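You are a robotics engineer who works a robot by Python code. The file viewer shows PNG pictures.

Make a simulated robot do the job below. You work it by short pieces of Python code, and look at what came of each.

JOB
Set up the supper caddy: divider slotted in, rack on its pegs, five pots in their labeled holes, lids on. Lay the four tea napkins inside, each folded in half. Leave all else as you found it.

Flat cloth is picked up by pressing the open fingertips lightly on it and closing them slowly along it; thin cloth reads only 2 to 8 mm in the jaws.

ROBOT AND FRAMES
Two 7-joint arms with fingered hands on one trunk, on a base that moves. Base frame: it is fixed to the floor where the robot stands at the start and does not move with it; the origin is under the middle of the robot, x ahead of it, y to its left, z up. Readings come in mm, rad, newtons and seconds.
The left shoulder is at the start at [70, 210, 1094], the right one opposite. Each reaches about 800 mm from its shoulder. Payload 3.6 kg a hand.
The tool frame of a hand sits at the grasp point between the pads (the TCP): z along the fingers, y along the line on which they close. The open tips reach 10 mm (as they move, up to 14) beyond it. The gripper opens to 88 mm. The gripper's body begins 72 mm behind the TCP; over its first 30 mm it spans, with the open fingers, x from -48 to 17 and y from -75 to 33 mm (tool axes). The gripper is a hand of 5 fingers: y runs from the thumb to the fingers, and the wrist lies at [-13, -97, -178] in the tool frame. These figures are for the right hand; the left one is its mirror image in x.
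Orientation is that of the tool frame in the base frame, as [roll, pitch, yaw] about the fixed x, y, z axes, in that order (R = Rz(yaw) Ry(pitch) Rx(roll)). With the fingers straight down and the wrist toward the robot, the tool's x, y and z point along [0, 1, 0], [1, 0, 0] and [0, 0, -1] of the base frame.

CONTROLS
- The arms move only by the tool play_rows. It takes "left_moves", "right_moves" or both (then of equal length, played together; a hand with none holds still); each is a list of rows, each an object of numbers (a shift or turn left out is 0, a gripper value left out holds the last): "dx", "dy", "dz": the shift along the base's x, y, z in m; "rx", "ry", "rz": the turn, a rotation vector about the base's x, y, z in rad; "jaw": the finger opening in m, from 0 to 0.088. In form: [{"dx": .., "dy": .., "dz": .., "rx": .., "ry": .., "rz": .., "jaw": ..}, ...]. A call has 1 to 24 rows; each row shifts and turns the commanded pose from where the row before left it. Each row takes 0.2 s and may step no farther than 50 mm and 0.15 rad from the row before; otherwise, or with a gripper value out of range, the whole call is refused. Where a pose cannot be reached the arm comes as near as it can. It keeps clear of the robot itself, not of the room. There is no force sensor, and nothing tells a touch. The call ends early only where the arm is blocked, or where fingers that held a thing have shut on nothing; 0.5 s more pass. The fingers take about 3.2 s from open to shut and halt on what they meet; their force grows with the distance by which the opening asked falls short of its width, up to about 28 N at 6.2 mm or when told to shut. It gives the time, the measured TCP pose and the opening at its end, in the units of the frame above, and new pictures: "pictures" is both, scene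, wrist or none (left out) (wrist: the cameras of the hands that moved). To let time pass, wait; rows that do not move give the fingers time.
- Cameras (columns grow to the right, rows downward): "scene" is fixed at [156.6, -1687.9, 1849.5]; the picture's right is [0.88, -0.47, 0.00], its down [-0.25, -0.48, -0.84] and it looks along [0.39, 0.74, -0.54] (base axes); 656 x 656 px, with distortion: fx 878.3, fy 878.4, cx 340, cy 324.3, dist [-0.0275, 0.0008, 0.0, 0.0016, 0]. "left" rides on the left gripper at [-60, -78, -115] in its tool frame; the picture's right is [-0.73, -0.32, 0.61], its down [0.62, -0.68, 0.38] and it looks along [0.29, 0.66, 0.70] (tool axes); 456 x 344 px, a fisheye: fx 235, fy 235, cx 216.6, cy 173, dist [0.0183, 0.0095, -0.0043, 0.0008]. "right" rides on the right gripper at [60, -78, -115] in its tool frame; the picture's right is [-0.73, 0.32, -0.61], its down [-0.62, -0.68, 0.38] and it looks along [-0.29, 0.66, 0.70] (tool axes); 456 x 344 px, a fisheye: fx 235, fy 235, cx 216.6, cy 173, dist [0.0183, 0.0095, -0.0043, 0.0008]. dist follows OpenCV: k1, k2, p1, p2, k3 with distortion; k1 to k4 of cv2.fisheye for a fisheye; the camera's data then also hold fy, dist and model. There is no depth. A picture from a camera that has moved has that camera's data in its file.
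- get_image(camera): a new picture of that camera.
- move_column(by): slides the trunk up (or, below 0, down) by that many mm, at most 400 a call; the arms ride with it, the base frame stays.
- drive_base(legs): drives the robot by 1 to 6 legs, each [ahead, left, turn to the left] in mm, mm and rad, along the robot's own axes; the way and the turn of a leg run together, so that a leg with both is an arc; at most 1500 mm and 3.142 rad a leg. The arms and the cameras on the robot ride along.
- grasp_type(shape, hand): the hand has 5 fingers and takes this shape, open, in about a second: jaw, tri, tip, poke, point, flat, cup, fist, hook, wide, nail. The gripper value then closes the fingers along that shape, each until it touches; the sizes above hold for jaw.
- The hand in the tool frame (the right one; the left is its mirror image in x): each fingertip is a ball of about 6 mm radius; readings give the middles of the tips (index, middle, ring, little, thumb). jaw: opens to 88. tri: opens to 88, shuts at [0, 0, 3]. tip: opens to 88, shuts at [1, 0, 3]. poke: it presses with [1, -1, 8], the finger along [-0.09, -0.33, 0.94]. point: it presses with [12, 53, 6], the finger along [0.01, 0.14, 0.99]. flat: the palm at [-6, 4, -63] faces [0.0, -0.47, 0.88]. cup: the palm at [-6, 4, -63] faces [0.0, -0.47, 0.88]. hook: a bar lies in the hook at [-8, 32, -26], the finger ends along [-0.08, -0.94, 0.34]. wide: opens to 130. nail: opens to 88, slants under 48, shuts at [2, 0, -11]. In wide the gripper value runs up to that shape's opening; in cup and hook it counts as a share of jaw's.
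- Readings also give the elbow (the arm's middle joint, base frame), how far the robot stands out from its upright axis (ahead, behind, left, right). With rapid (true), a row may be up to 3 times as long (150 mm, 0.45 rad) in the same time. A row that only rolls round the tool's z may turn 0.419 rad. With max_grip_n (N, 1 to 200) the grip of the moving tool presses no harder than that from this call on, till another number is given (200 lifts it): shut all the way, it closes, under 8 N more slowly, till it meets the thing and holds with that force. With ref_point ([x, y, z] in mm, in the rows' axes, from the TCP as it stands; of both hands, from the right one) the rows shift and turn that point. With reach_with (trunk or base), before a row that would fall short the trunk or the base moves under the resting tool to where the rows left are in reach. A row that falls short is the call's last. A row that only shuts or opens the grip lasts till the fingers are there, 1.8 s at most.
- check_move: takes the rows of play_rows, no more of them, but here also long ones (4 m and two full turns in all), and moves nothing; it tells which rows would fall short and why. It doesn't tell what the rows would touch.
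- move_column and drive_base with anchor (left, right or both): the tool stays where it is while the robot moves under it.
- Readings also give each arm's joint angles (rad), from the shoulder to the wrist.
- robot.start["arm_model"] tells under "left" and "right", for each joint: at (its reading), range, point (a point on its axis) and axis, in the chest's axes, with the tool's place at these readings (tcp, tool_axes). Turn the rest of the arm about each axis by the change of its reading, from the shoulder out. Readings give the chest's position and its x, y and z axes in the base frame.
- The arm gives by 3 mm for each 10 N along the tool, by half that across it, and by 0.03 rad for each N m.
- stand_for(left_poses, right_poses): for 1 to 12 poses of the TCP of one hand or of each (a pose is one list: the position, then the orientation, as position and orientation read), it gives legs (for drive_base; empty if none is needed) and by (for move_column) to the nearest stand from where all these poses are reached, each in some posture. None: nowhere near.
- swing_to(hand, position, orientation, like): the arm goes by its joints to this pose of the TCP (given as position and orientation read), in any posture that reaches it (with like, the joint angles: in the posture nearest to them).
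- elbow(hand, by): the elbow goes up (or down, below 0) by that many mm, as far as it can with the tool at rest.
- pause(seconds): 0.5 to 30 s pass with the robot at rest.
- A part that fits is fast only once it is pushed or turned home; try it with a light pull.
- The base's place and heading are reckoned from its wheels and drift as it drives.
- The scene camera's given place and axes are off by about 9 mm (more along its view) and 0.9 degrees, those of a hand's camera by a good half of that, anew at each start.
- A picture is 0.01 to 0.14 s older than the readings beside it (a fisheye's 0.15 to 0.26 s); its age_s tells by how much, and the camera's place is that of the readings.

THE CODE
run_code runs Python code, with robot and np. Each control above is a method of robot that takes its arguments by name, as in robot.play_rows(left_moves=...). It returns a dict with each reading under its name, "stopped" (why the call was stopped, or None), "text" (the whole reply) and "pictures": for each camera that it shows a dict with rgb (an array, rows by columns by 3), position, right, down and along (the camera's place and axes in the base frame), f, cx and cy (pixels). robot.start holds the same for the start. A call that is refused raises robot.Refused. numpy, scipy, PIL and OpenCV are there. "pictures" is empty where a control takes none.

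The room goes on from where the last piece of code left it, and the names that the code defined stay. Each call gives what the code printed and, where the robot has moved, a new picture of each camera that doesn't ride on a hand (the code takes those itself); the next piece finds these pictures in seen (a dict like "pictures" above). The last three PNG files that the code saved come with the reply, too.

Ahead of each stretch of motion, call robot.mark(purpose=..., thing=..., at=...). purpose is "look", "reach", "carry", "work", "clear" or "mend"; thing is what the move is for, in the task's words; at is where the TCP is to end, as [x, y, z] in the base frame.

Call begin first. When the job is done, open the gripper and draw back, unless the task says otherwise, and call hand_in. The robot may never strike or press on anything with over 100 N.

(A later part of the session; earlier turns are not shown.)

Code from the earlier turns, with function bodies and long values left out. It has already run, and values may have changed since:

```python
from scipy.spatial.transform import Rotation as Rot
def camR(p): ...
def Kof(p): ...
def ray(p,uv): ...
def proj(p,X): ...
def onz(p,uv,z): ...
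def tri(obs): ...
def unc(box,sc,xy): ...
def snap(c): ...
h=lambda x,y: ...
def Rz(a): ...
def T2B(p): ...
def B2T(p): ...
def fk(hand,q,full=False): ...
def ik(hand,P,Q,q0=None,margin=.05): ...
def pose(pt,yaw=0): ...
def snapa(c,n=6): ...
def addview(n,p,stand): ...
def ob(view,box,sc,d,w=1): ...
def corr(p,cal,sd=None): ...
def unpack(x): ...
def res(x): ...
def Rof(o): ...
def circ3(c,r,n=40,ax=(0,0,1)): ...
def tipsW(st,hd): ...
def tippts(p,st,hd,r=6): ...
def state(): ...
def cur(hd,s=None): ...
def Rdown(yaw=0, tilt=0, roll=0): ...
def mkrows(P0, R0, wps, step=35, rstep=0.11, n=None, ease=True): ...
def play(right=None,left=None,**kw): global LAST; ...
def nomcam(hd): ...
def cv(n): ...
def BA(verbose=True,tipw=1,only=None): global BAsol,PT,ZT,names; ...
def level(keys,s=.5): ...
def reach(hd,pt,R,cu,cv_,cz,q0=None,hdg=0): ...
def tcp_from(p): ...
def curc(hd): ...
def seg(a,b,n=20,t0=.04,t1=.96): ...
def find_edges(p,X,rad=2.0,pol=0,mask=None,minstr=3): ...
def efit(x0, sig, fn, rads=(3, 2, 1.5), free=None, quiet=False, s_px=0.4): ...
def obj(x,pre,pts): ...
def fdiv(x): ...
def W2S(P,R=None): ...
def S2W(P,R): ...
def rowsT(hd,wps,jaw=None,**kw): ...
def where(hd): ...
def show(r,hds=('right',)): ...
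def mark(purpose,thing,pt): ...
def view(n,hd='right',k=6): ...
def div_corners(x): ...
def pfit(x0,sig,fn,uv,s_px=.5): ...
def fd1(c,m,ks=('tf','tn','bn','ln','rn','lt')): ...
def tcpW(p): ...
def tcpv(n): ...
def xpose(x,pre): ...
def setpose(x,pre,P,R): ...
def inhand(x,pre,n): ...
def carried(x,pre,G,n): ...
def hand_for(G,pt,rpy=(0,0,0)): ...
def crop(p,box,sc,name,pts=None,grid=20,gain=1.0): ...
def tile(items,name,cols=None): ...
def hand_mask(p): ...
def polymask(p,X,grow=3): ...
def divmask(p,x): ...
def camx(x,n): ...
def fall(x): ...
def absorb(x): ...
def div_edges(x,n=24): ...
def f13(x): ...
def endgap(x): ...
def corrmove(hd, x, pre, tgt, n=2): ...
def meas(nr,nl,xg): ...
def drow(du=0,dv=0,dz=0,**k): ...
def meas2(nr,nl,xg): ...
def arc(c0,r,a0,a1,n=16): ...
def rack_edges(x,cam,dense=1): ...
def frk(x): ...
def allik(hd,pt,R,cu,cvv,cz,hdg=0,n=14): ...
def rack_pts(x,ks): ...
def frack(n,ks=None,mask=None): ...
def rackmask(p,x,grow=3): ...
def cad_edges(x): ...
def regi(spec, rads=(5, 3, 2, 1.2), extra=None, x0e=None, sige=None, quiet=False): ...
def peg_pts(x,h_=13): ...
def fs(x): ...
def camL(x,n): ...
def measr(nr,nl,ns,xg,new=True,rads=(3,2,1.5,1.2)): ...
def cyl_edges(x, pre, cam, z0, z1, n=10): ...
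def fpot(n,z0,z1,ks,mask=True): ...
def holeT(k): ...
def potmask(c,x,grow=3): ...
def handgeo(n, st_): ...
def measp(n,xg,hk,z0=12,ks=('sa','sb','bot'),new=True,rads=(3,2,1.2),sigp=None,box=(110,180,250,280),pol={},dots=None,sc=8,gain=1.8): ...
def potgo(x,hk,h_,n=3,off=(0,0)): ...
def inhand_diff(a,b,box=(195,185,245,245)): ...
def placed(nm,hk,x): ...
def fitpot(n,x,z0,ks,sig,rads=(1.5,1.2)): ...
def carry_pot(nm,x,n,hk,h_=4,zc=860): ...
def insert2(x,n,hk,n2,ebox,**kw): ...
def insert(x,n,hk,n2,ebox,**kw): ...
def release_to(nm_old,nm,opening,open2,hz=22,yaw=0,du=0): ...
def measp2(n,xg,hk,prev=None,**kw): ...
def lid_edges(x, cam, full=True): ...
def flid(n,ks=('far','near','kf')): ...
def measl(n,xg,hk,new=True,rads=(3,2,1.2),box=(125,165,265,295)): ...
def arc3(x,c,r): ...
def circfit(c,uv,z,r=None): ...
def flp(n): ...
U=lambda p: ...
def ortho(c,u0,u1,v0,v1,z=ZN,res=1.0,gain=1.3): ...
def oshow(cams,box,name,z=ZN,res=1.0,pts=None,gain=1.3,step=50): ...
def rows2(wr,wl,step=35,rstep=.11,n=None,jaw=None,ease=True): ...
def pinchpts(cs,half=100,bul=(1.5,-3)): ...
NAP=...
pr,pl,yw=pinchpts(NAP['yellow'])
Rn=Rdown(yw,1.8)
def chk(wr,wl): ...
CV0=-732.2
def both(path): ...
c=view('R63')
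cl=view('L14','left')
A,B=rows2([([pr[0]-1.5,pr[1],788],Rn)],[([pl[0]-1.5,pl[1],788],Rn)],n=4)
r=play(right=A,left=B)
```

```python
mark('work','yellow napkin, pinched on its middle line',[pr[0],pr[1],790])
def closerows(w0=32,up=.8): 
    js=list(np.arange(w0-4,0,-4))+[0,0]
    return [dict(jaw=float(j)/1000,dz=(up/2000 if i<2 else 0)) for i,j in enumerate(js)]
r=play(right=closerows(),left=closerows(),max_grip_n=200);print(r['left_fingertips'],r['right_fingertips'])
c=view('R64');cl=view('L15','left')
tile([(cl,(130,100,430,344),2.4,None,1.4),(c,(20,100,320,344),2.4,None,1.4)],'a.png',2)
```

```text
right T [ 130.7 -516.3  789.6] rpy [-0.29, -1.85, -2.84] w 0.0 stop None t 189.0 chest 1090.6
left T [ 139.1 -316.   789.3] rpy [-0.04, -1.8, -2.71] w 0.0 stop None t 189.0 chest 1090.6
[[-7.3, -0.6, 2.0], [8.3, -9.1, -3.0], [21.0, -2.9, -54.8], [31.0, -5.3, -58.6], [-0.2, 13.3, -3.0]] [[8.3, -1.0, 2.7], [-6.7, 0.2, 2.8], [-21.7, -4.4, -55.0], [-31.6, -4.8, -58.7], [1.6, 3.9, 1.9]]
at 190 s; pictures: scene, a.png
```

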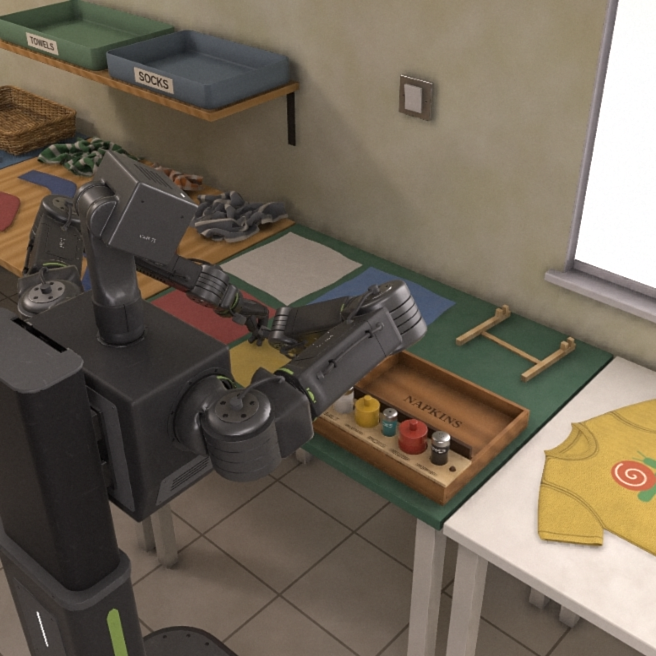

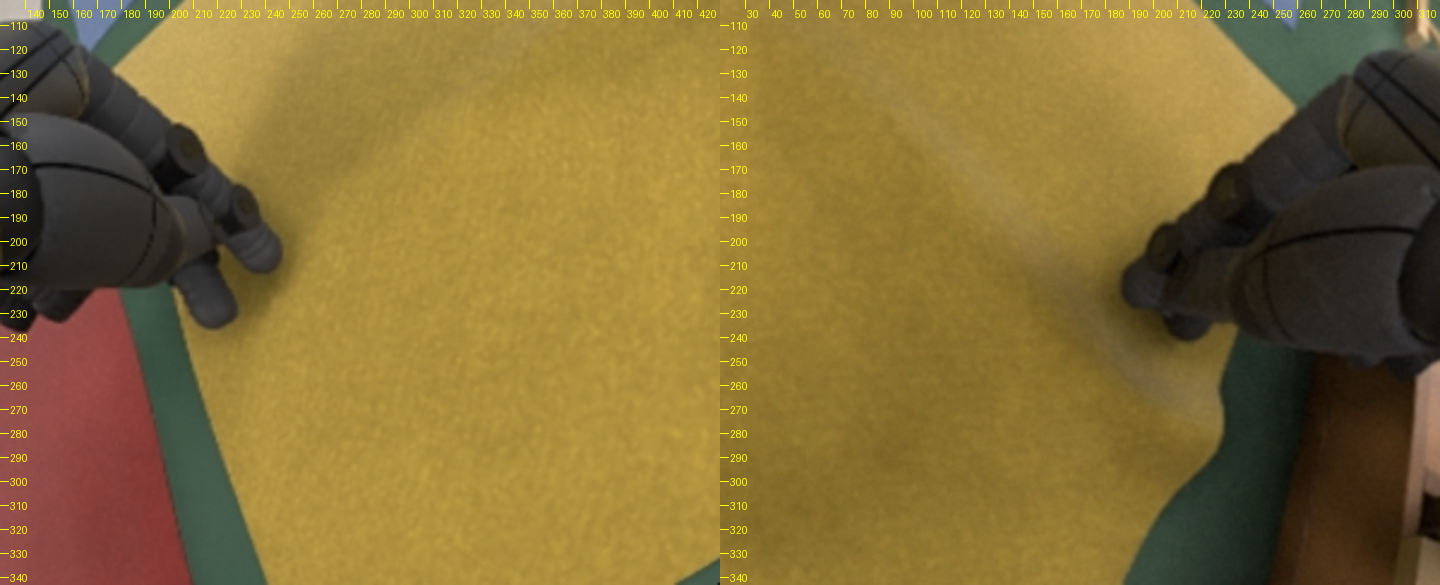

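```python
mark('mend','yellow napkin',[pr[0],pr[1],830])
up=[{'dz':.005},{'dz':.012,'jaw':.04},{'dz':.015},{'dz':.008},{'dz':0},{'dz':0}]
r=play(right=[dict(q) for q in up],left=[dict(q) for q in up]);print(r['left_fingertips'],r['right_fingertips'])
c=view('R65');cl=view('L16','left')
oshow([c,cl],(-20,300,-580,-260),'b.png',res=.55,pts=NAP['yellow']+[pr,pl],z=779.5,gain=1.5)
tile([(cv('L15'),(0,0,456,344),1.6,None,1.4),(cv('R64'),(0,0,456,344),1.6,None,1.4)],'a.png',2)
```

```text
right T [ 130.1 -516.4  828.9] rpy [-0.26, -1.82, -2.84] w 38.7 stop None t 191.8 chest 1091.1
left T [ 139.3 -316.1  829.2] rpy [-0.04, -1.81, -2.72] w 39.7 stop None t 191.8 chest 1091.1
[[-7.3, 26.2, 3.5], [6.6, 26.2, 3.2], [20.8, -5.6, -47.3], [30.3, -6.7, -51.8], [0.7, -26.9, 2.1]] [[6.4, 25.8, 3.5], [-6.2, 25.2, 2.7], [-21.1, -5.7, -46.2], [-29.8, -7.5, -52.2], [0.3, -26.8, 3.5]]
at 192 s; pictures: scene, b.png, a.png
```

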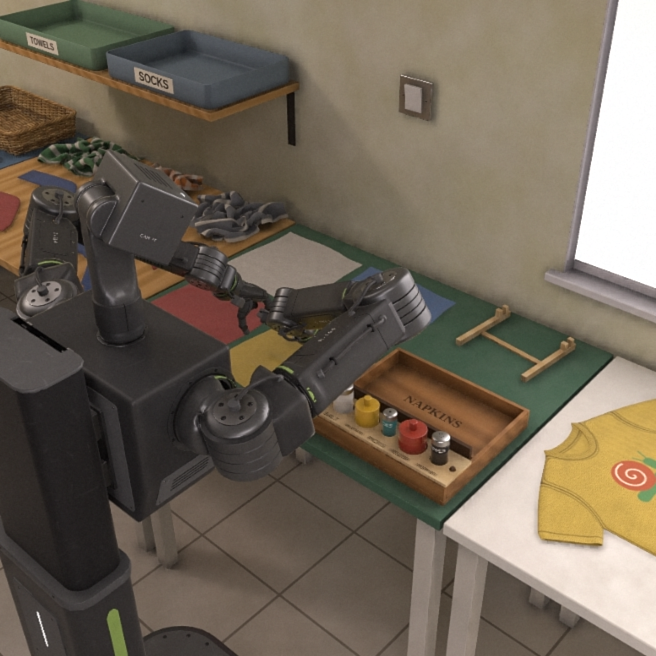

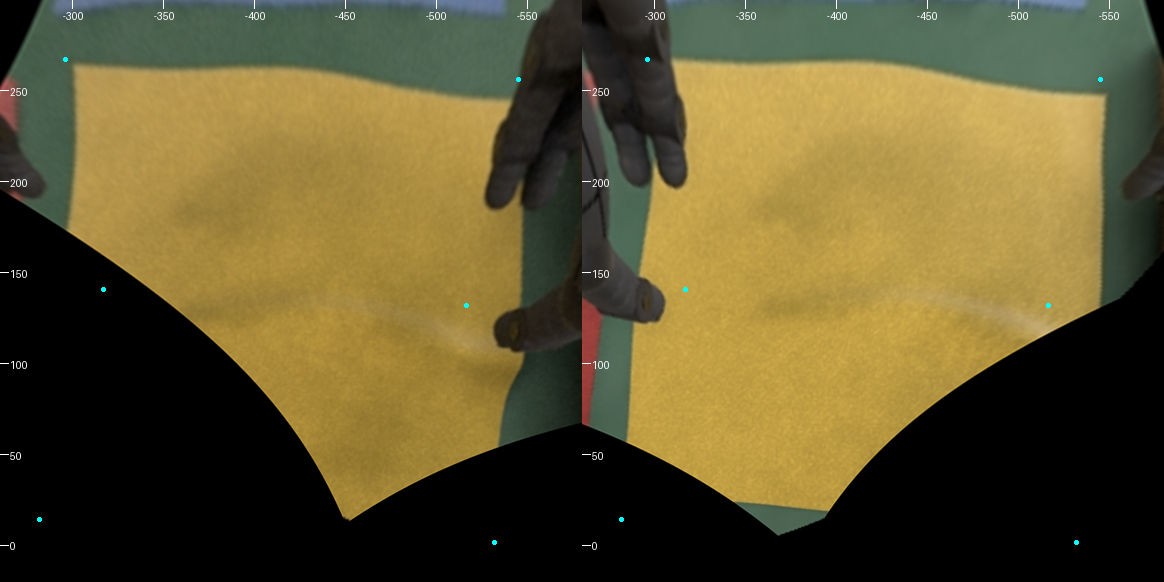

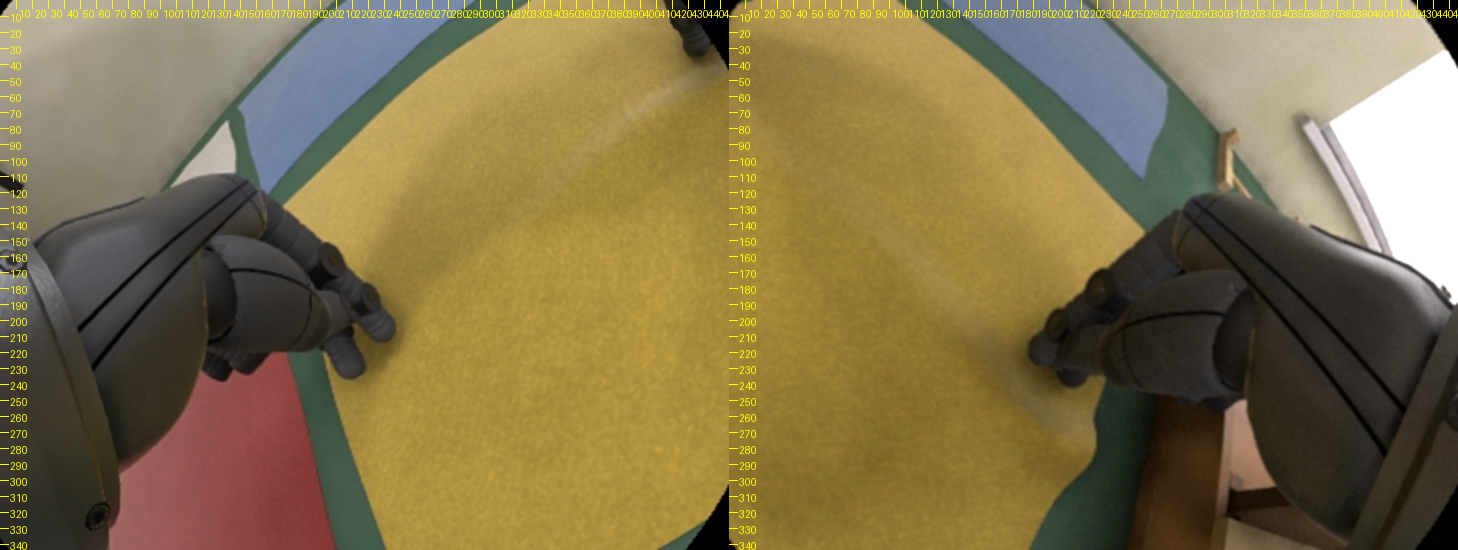

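```python
LAST=robot.grasp_type(shape='jaw',hand='right');LAST=robot.grasp_type(shape='jaw',hand='left')
pr=np.array([124.,-510]);pl=np.array([139.5,-322]);Rn=Rdown(-4,1.5)
mark('reach','yellow napkin',[pr[0],pr[1],789])
def ease_to(wr,wl,fr=(.2,.3,.25,.15,.1),jaw=None):
    A,B=rows2([wr],[wl],n=1);o=[]
    for R_ in(A,B):
        rows=[{k:v*f_ for k,v in R_[0].items()} for f_ in fr]
        if jaw is not None: rows[0]['jaw']=jaw/1000
        o.append(rows)
    return o
A,B=ease_to(([*pr,788.3],Rn),([*pl,788.6],Rn),jaw=70)
print(robot.check_move(right_moves=A,left_moves=B)['text'][:120])
r=play(right=A,left=B,max_grip_n=18);print(r['left_fingertips'],r['right_fingertips'])
c0=view('R66');cl0=view('L17','left')
mark('work','yellow napkin, pinched on its middle line',[pr[0],pr[1],790])
r=play(right=[{'jaw':.035}],left=[{'jaw':.035}]);print(r['left_fingertips'],r['right_fingertips'])
c=view('R67');cl=view('L18','left')
tile([(cl0,(130,60,456,344),2.1,None,1.4),(c0,(0,60,326,344),2.1,None,1.4),(cl,(130,60,456,344),2.1,None,1.4),(c,(0,60,326,344),2.1,None,1.4)],'a.png',2)
```

```text
every row is in reach
left fingertips at the last pose, as now bent (base frame): [[752.0, -246.0, 788.0], [748.0, -232.
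right T [ 124.5 -509.8  789.4] rpy [0.23, -1.58, -3.46] w 67.5 stop None t 195.5 chest 1091.3
left T [ 139.8 -322.4  790.2] rpy [-0.21, -1.44, -3.92] w 70.7 stop None t 195.5 chest 1091.3
[[-4.9, 40.8, 3.7], [8.5, 40.8, 3.4], [23.1, 41.6, 0.0], [36.3, 41.2, -11.6], [1.3, -42.6, 2.1]] [[4.8, 41.0, 3.4], [-8.4, 40.4, 3.0], [-23.0, 42.3, 0.1], [-36.1, 42.2, -13.4], [-0.3, -41.0, 2.3]]
t: 197.8
left_position: [704.0, -255.8, 790.4]
left_orientation: [3.115, 0.0, 1.888]
left_grip_width: 40.6
left_shape: jaw
left_fingertips: [[-4.8, 23.5, 2.7], [8.0, 23.4, 3.1], [23.0, 24.2, 0.9], [35.9, 25.2, -10.3], [0.3, -30.3, 1.4]]
left_joint angles: [1.686, 1.016, -2.131, 1.967, 0.702, -0.81, 1.337]
left_elbow: [367.0, -159.0, 1097.0]
right_position: [760.6, -433.8, 790.5]
right_orientation: [3.121, -0.003, 1.897]
right_grip_width: 32.6
right_shape: jaw
right_fingertips: [[5.6, 23.0, 2.8], [-9.1, 23.7, 2.7], [-23.1, 24.0, -0.2], [-36.5, 24.5, -9.5], [-0.8, -23.7, 3.0]]
right_joint angles
right T [ 123.8 -509.6  790.7] rpy [0.22, -1.24, -3.47] w 32.6 stop stopped in row 1 (left hand): the held thing left the tool; the commanded pose is now the measured one t 197.8 chest 1091.0
left T [ 140.2 -322.1  790.6] rpy [0.05, -1.51, -3.88] w 40.6 stop stopped in row 1 (left hand): the held thing left the tool; the commanded pose is now the measured one t 197.8 chest 1091.0
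[[-4.8, 23.5, 2.7], [8.0, 23.4, 3.1], [23.0, 24.2, 0.9], [35.9, 25.2, -10.3], [0.3, -30.3, 1.4]] [[5.6, 23.0, 2.8], [-9.1, 23.7, 2.7], [-23.1, 24.0, -0.2], [-36.5, 24.5, -9.5], [-0.8, -23.7, 3.0]]
at 198 s; pictures: scene, a.png
```

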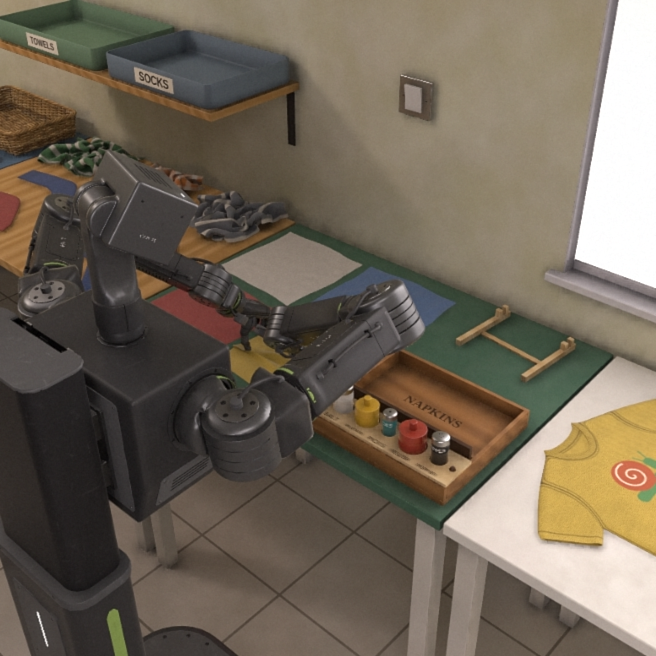

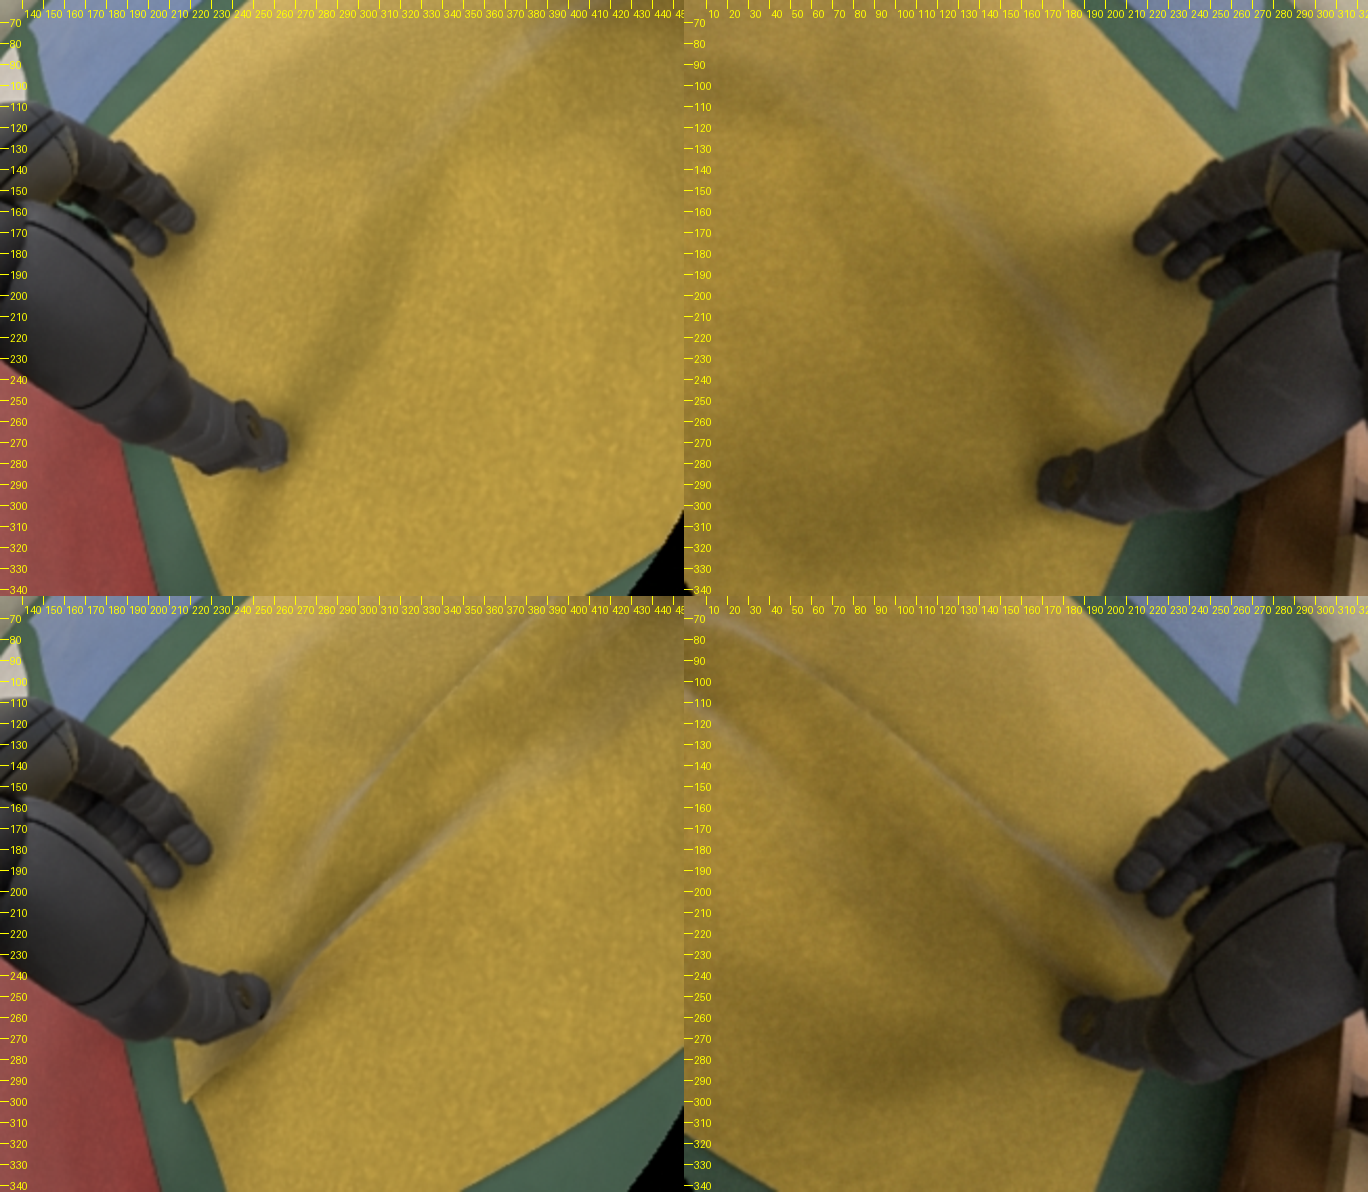

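```python
oshow([c,cl],(-20,300,-580,-260),'b.png',res=.5,pts=NAP['yellow']+[pr,pl],z=779.5,gain=1.5)
tile([(cl,(170,150,330,320),4.3,None,1.7),(c,(130,150,290,320),4.3,None,1.7)],'a.png',2)
```

```text
at 198 s; pictures: b.png, a.png
```

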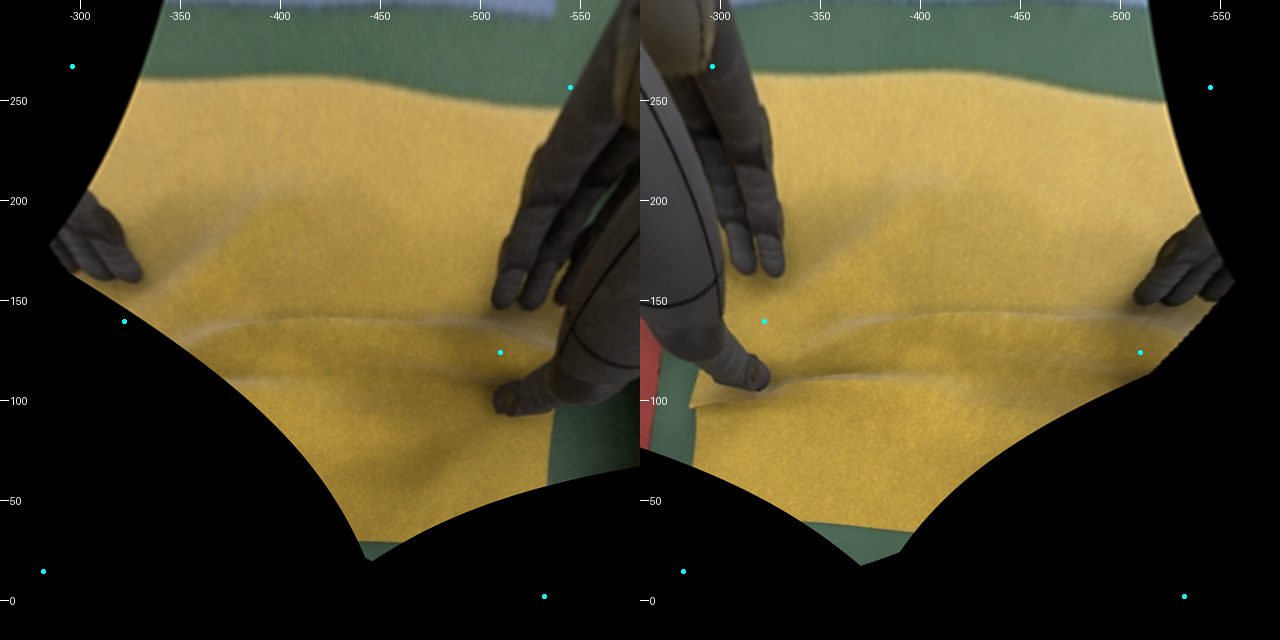

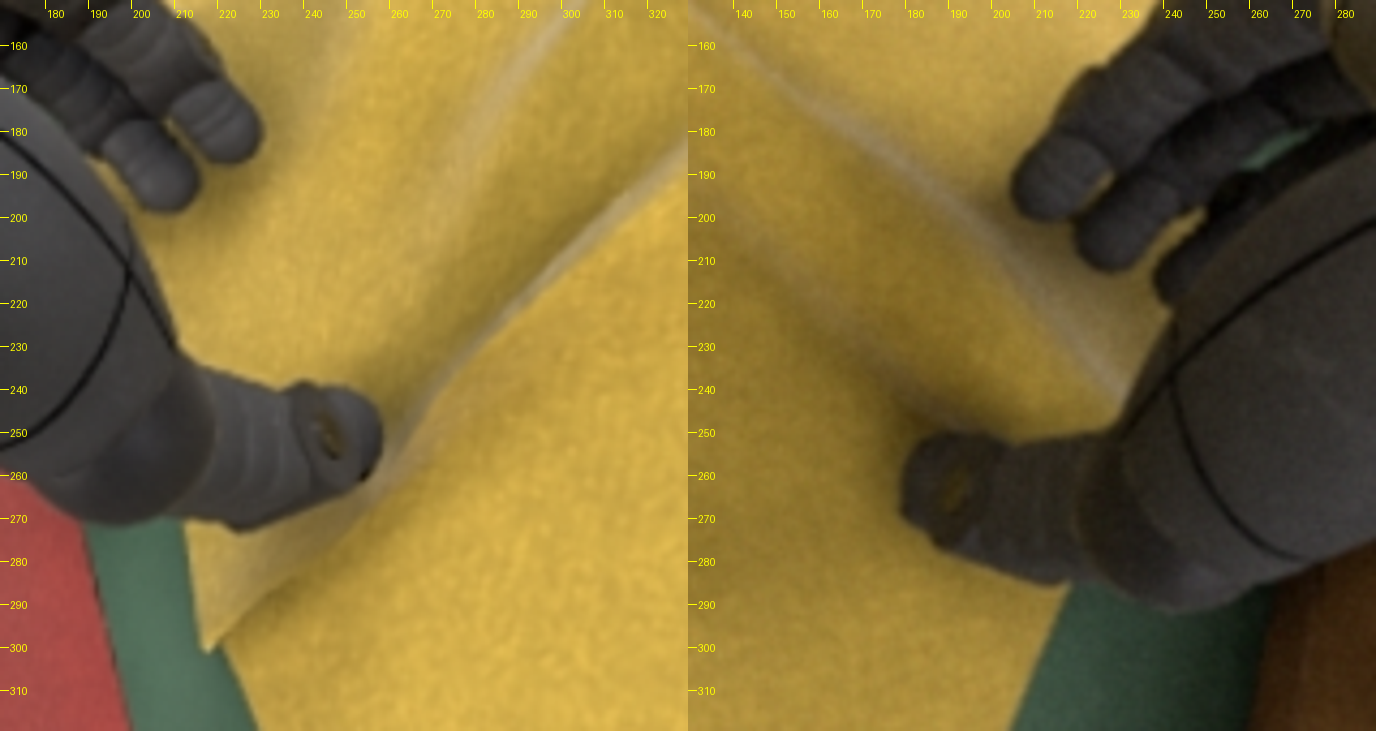

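```python
Rn2=Rdown(-3.7,-3)
A,B=ease_to(([*pr,790.0],Rn2),([*pl,790.0],Rn2),fr=(.5,.5))
r=play(right=A,left=B)
cr=[{'jaw':.014,'dz':-.0002},{'dz':-.0002},{'dz':-.0002},{'dz':0},{'dz':0}]
r=play(right=[dict(q) for q in cr],left=[dict(q) for q in cr]);print(r['left_fingertips'],r['right_fingertips'])
c=view('R68');cl=view('L19','left')
oshow([c,cl],(-20,300,-580,-260),'b.png',res=.55,pts=NAP['yellow']+[pr,pl],z=779.5,gain=1.5)
tile([(cl,(170,150,330,320),4,None,1.7),(c,(130,150,290,320),4,None,1.7)],'a.png',2)
```

```text
right T [ 124.6 -509.7  790.3] rpy [0.03, 2.6, -3.86] w 35.5 stop None t 199.0 chest 1091.2
left T [ 139.6 -321.8  791.6] rpy [-0.03, 2.41, -3.78] w 34.9 stop None t 199.0 chest 1091.2
right T [ 124.  -510.2  789.8] rpy [0.14, 2.65, -3.89] w 7.4 stop None t 201.6 chest 1091.2
left T [ 138.7 -321.9  790.2] rpy [-0.06, 2.56, -3.82] w 14.7 stop None t 201.6 chest 1091.2
[[-5.3, 11.0, 1.9], [8.9, 11.6, 2.2], [23.0, 11.4, -0.3], [36.4, 11.5, -9.8], [0.3, -12.9, 1.3]] [[5.3, 8.9, 2.7], [-8.7, 9.7, 2.9], [-22.7, 6.2, 0.2], [-36.0, 7.0, -10.2], [-0.4, -9.4, 2.3]]
at 202 s; pictures: scene, b.png, a.png
```

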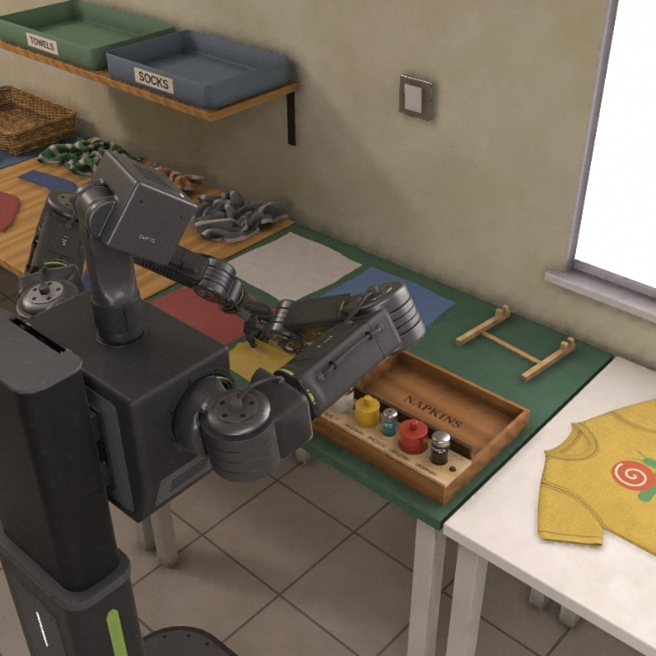

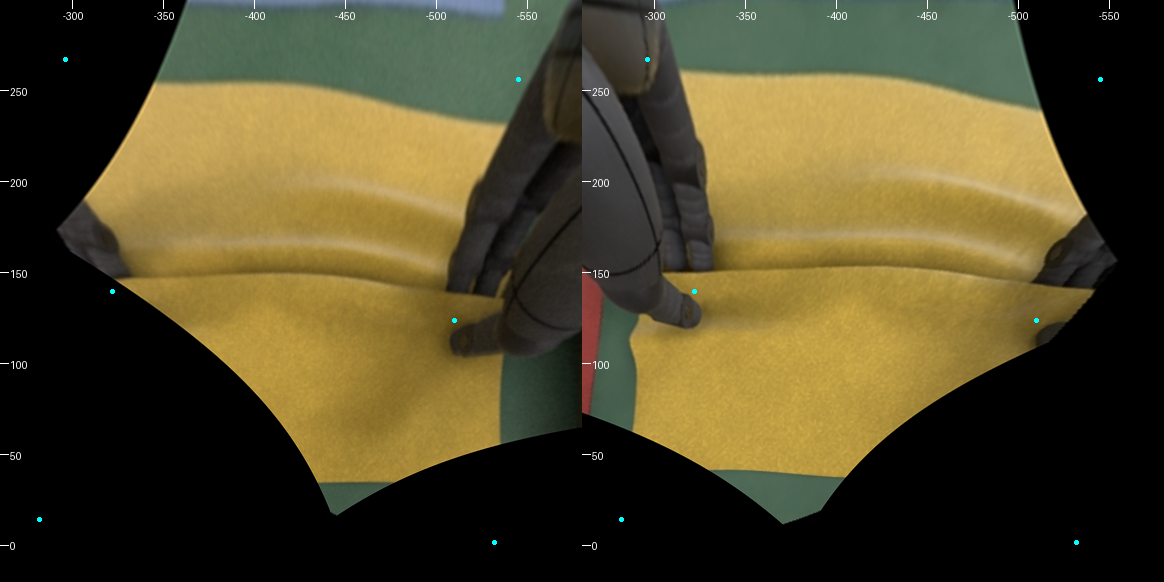

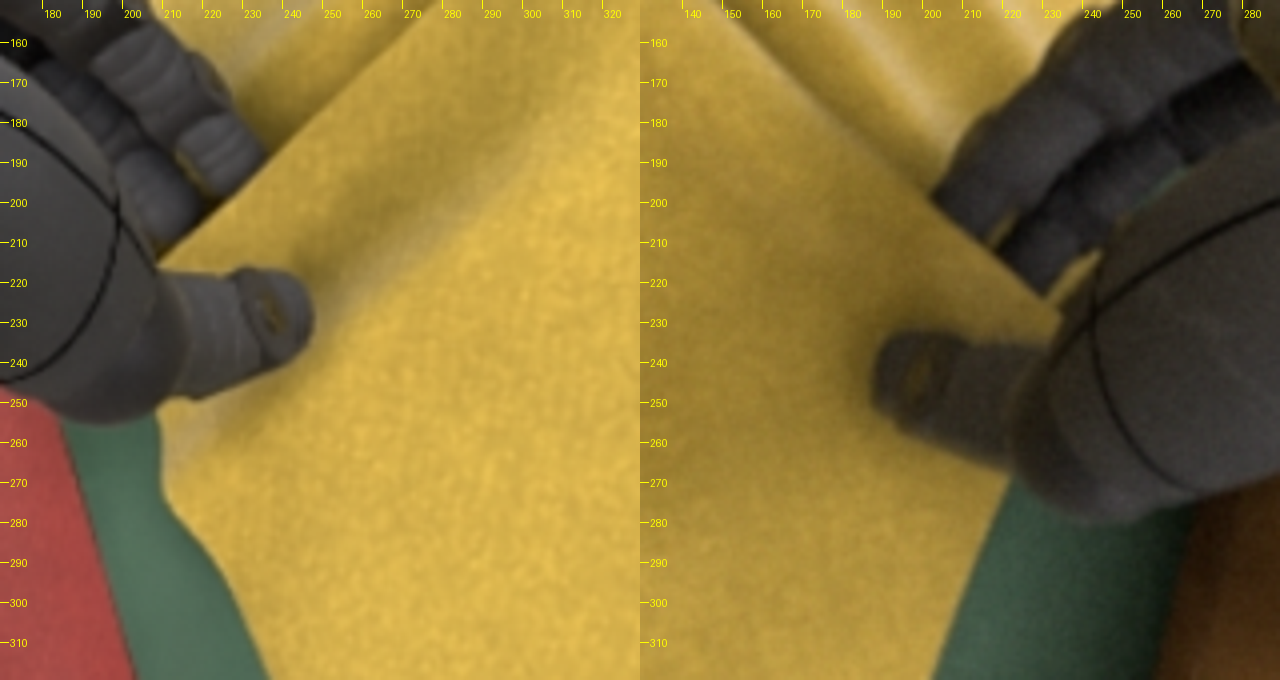

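```python
print(where('right'),where('left'))
print(LAST.keys())
```

```text
(array([ 123.3, -510.2,  789.8]), array([ 0.1,  2.7, -3.9])) (array([ 138.7, -322. ,  791.2]), array([-0.1,  2.5, -3.8]))
dict_keys(['stopped', 'text', 't', 'left_position', 'left_orientation', 'left_grip_width', 'left_shape', 'left_fingertips', 'left_joint angles', 'left_elbow', 'right_position', 'right_orientation', 'right_grip_width', 'right_shape', 'right_fingertips', 'right_joint angles', 'right_elbow', "left joints allow a turn about the tool's z of", "right joints allow a turn about the tool's z of", 'trunk travel left (down, up)', 'robot x, y, heading', 'stands out', 'chest position', 'chest axes', 'pictures'])
at 202 s; pictures: none, as the robot has not moved
```

```python
mark('reach','yellow tea napkin',[124,-510,790])
play(right=[{'jaw':0.0}],left=[{'jaw':0.0}],max_grip_n=18)
cr=view('R69','right');cl=view('L20','left')
tile([(cr,(0,0,456,344),1.6,None,1.3),(cl,(0,0,456,344),1.6,None,1.3)],'a.png',2)
print(LAST['right_fingertips'],LAST['left_fingertips'])
```

```text
right T [ 124.2 -509.2  790.9] rpy [0.25, 2.62, -3.85] w 0.0 stop None t 204.5 chest 1091.2
left T [ 139.1 -322.6  791.3] rpy [-0.2, 2.46, -3.92] w 0.0 stop None t 204.5 chest 1091.2
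[[7.2, 5.0, 4.0], [-11.6, 2.8, 2.9], [-23.1, -1.9, 0.5], [-36.6, -0.7, -9.2], [-0.1, -2.1, 4.0]] [[-5.8, 6.7, 4.1], [10.1, 4.9, 2.0], [23.3, -0.3, 1.5], [35.5, 2.4, -9.6], [1.0, 1.2, 1.7]]
at 206 s; pictures: scene, a.png
```

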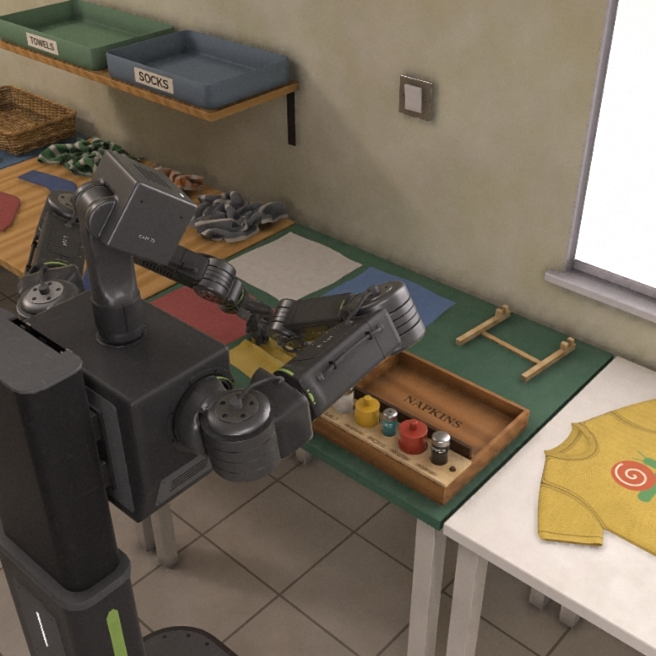

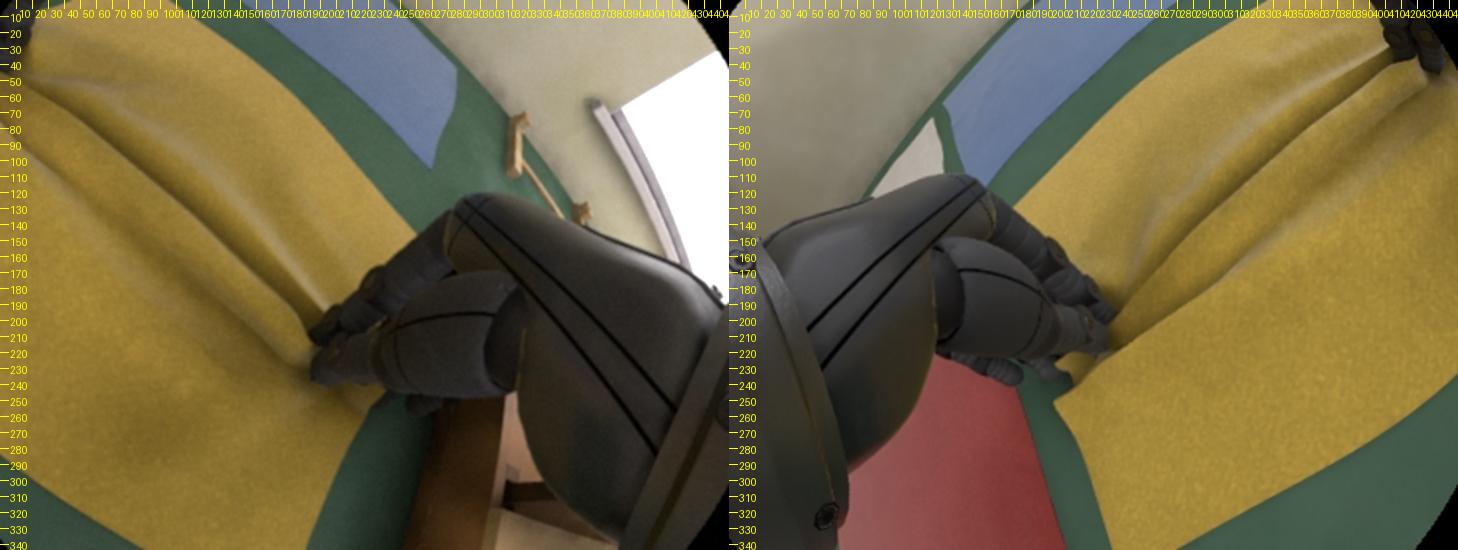

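```python
tile([(cr,(150,150,290,290),5,None,2.0),(cl,(170,150,310,290),5,None,2.0)],'a.png',2)
print(LAST['text'])
```

```text
t: 204.5
left_position: [703.2, -257.7, 791.1]
left_orientation: [-3.1, 0.004, 1.889]
left_grip_width: 0.0
left_shape: jaw
left_fingertips: [[-5.8, 6.7, 4.1], [10.1, 4.9, 2.0], [23.3, -0.3, 1.5], [35.5, 2.4, -9.6], [1.0, 1.2, 1.7]]
left_joint angles: [1.714, 0.986, -2.142, 1.927, 0.843, -0.812, 1.25]
left_elbow: [376.0, -162.0, 1103.0]
right_position: [761.0, -433.6, 790.8]
right_orientation: [-3.094, -0.005, 1.89]
right_grip_width: 0.0
right_shape: jaw
right_fingertips: [[7.2, 5.0, 4.0], [-11.6, 2.8, 2.9], [-23.1, -1.9, 0.5], [-36.6, -0.7, -9.2], [-0.1, -2.1, 4.0]]
right_joint angles: [1.695, 0.063, -2.093, 1.623, -2.129, 1.143, -1.262]
right_elbow: [731.0, -727.0, 1115.0]
left joints allow a turn about the tool's z of: [0.349, -1.92]
right joints allow a turn about the tool's z of: [1.047, -0.873]
trunk travel left (down, up): [-627.0, 313.0]
robot x, y, heading: [302.6, -677.4, 0.387]
stands out: [570.0, 270.0, 530.0, 280.0]
chest position: [305.6, -677.5, 1091.2]
chest axes: [[0.9271, 0.3749, -0.0016], [-0.3749, 0.9271, -0.0007], [0.0012, 0.0012, 1.0]]
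at 206 s; pictures: a.png
```

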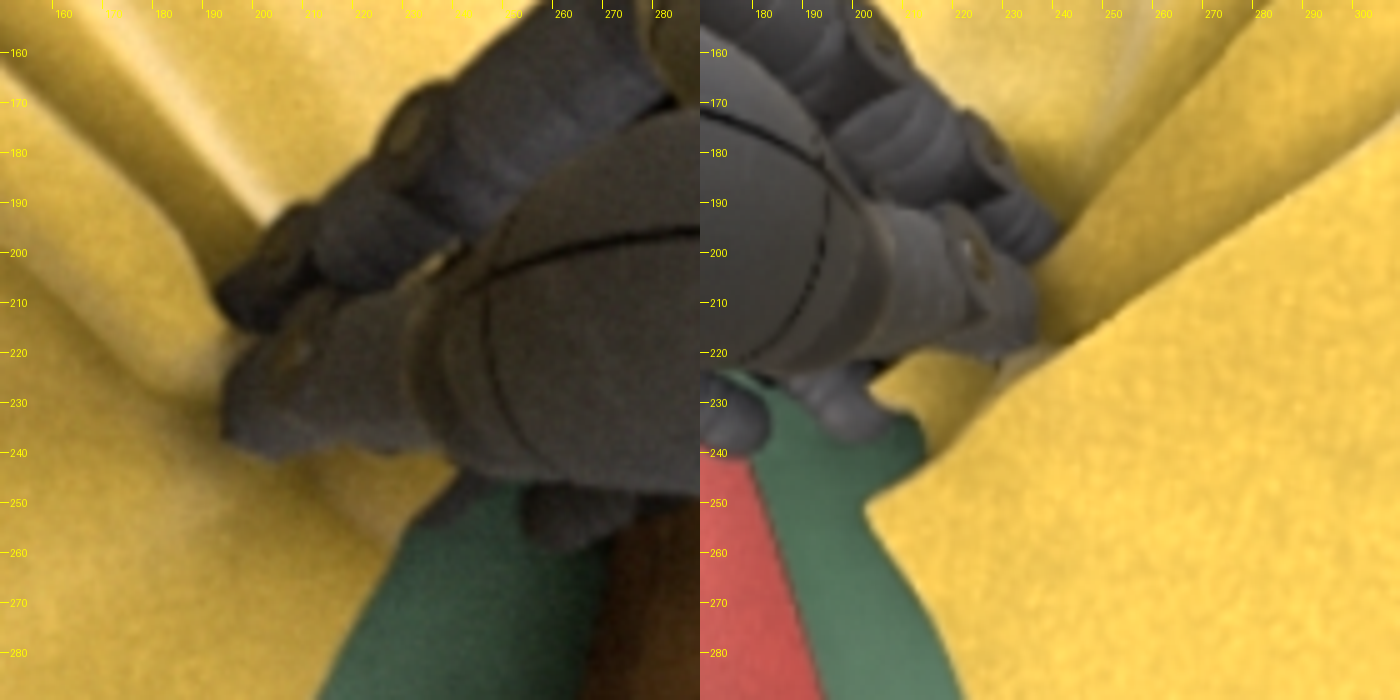

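```python
mark('carry','yellow tea napkin',[130,-510,965])
rows=[drow(dz=z) for z in (4,7,9,10,10)]
play(right=rows,left=rows)
cr=view('R70','right');cl=view('L21','left')
tile([(cr,(0,0,456,344),1.6,None,1.3),(cl,(0,0,456,344),1.6,None,1.3)],'a.png',2)
print(LAST['right_fingertips'],LAST['left_fingertips'])
```

```text
right T [ 124.4 -509.5  828.4] rpy [0.12, 2.78, -3.89] w 0.0 stop None t 207.2 chest 1091.1
left T [ 139.4 -322.   829. ] rpy [-0.09, 2.62, -3.82] w 0.0 stop None t 207.2 chest 1091.1
[[5.2, 5.9, 4.0], [-11.7, 0.6, 4.1], [-23.1, -1.9, 0.5], [-36.6, -0.7, -9.2], [-1.6, -3.3, 3.3]] [[-5.2, 8.0, 5.0], [9.9, 6.7, 1.0], [23.3, -0.3, 1.5], [36.0, 2.0, -10.2], [1.0, 1.2, 1.7]]
at 207 s; pictures: scene, a.png
```

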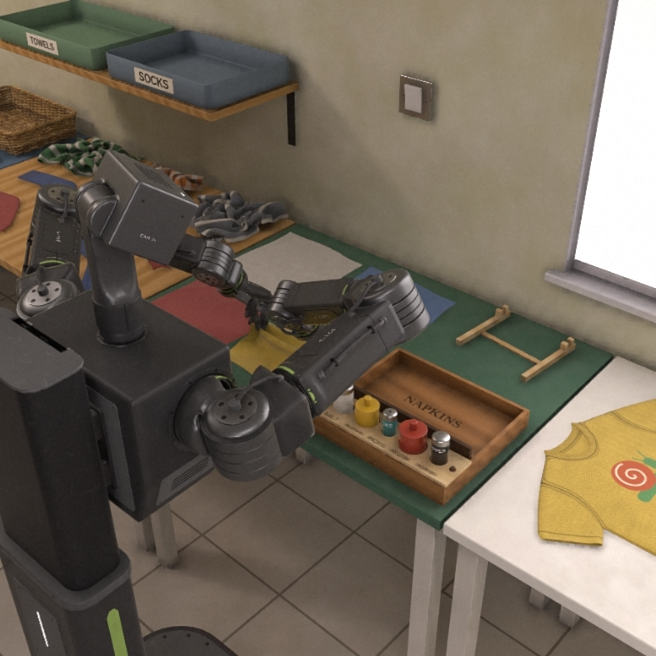

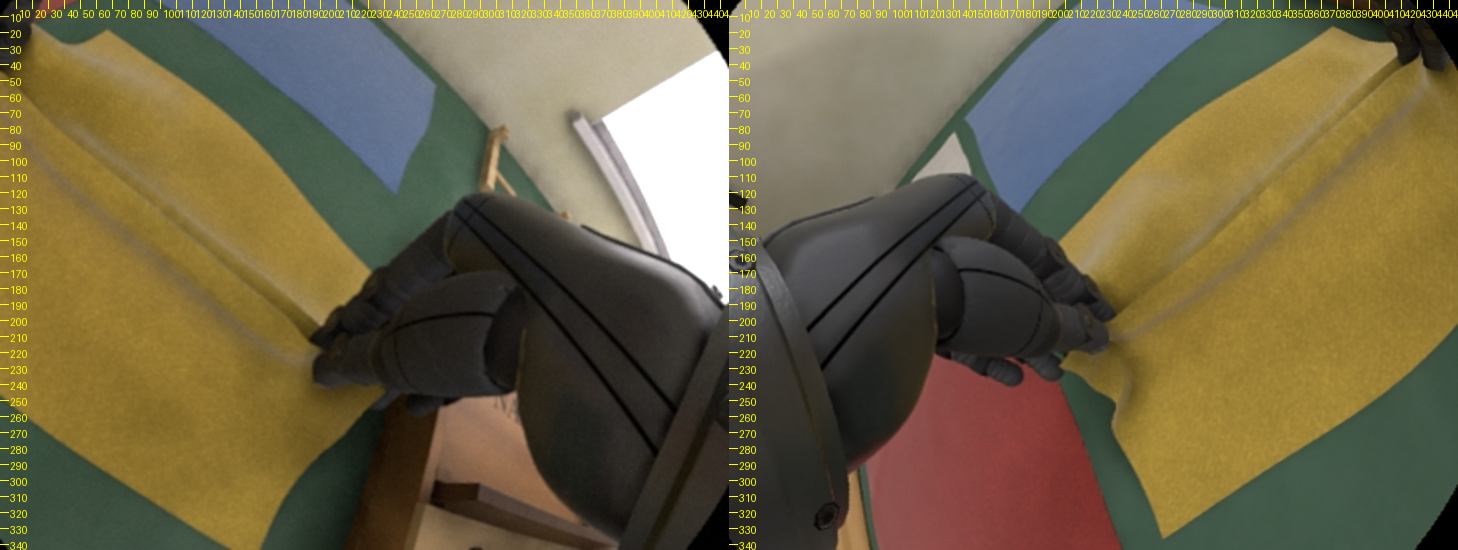

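```python
wr=[([127,-510,890],Rdown(-3.7,-3)),([145,-520,965],Rdown(0,-3))]
wl=[([141,-322.3,890],Rdown(-3.7,-3)),([145,-332,965],Rdown(0,-3))]
A,B=rows2(wr,wl,step=18)
print(len(A))
play(right=A,left=B)
cr=view('R71','right');cl=view('L22','left')
tile([(cr,(0,0,456,344),1.6,None,1.3),(cl,(0,0,456,344),1.6,None,1.3)],'a.png',2)
print(LAST['right_fingertips'],LAST['left_fingertips'])
```

```text
9
right T [ 144.8 -519.9  965.1] rpy [-0.04, 2.85, 0.27] w 0.0 stop None t 209.7 chest 1091.5
left T [ 145.3 -331.9  965. ] rpy [0.05, 3.28, 0.21] w 0.0 stop None t 209.7 chest 1091.5
[[5.2, 5.9, 4.0], [-11.7, 0.6, 4.1], [-23.1, -1.9, 0.5], [-36.6, -0.7, -9.2], [-1.6, -3.3, 3.3]] [[-5.2, 8.0, 5.0], [9.9, 6.7, 1.0], [23.3, -0.3, 1.5], [36.0, 2.0, -10.2], [1.0, 1.2, 1.7]]
at 211 s; pictures: scene, a.png
```

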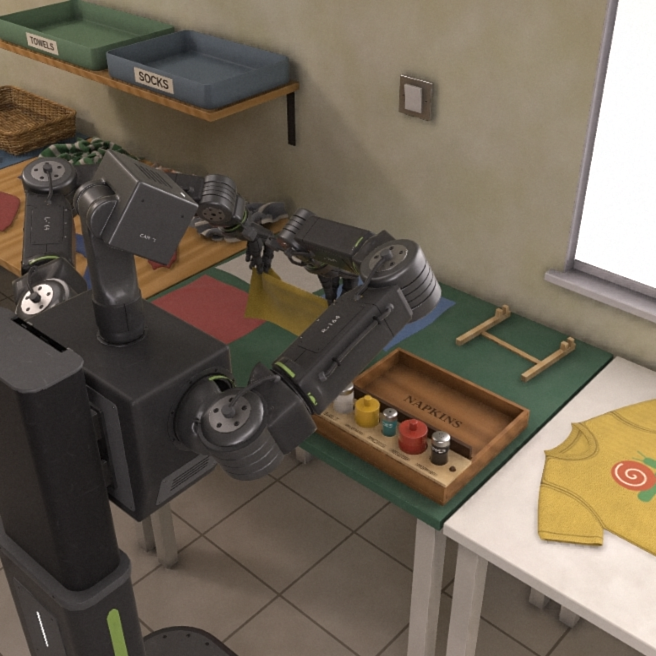

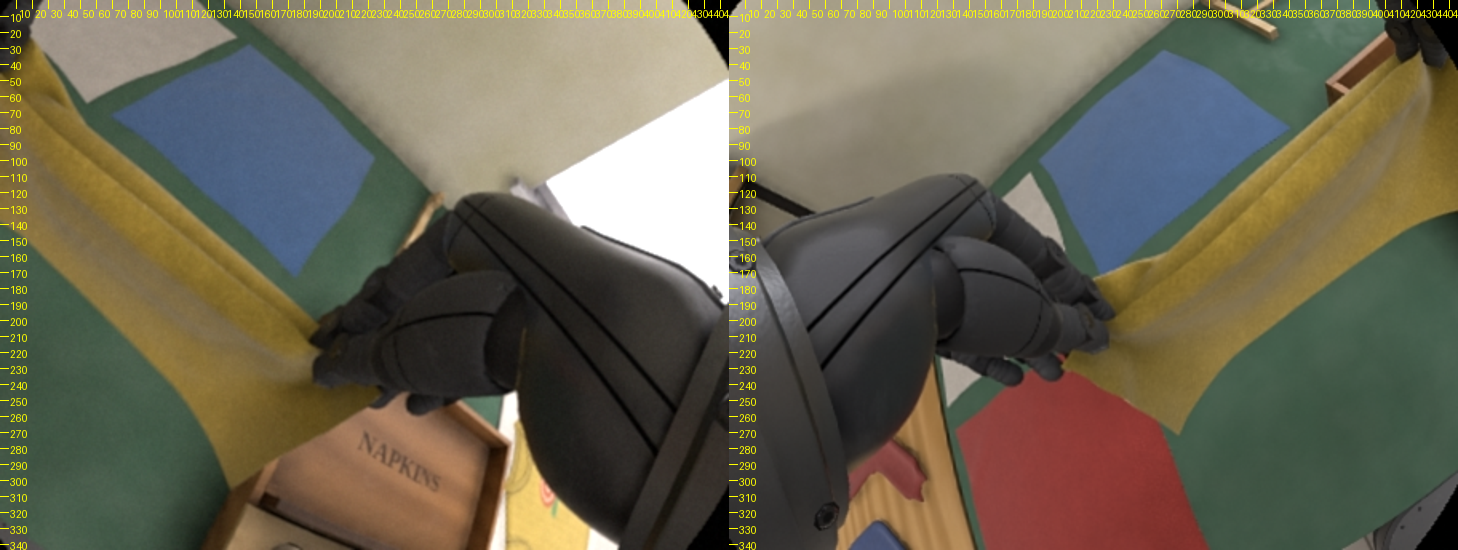

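```python
cs=view('S12','scene')
tile([(cs,(220,220,380,380),5,None,1.5)],'a.png',1)
tile([(cr,(0,0,300,344),3,None,1.6),(cl,(156,0,456,344),3,None,1.6)],'b.png',2)
```

```text
at 211 s; pictures: a.png, b.png
```

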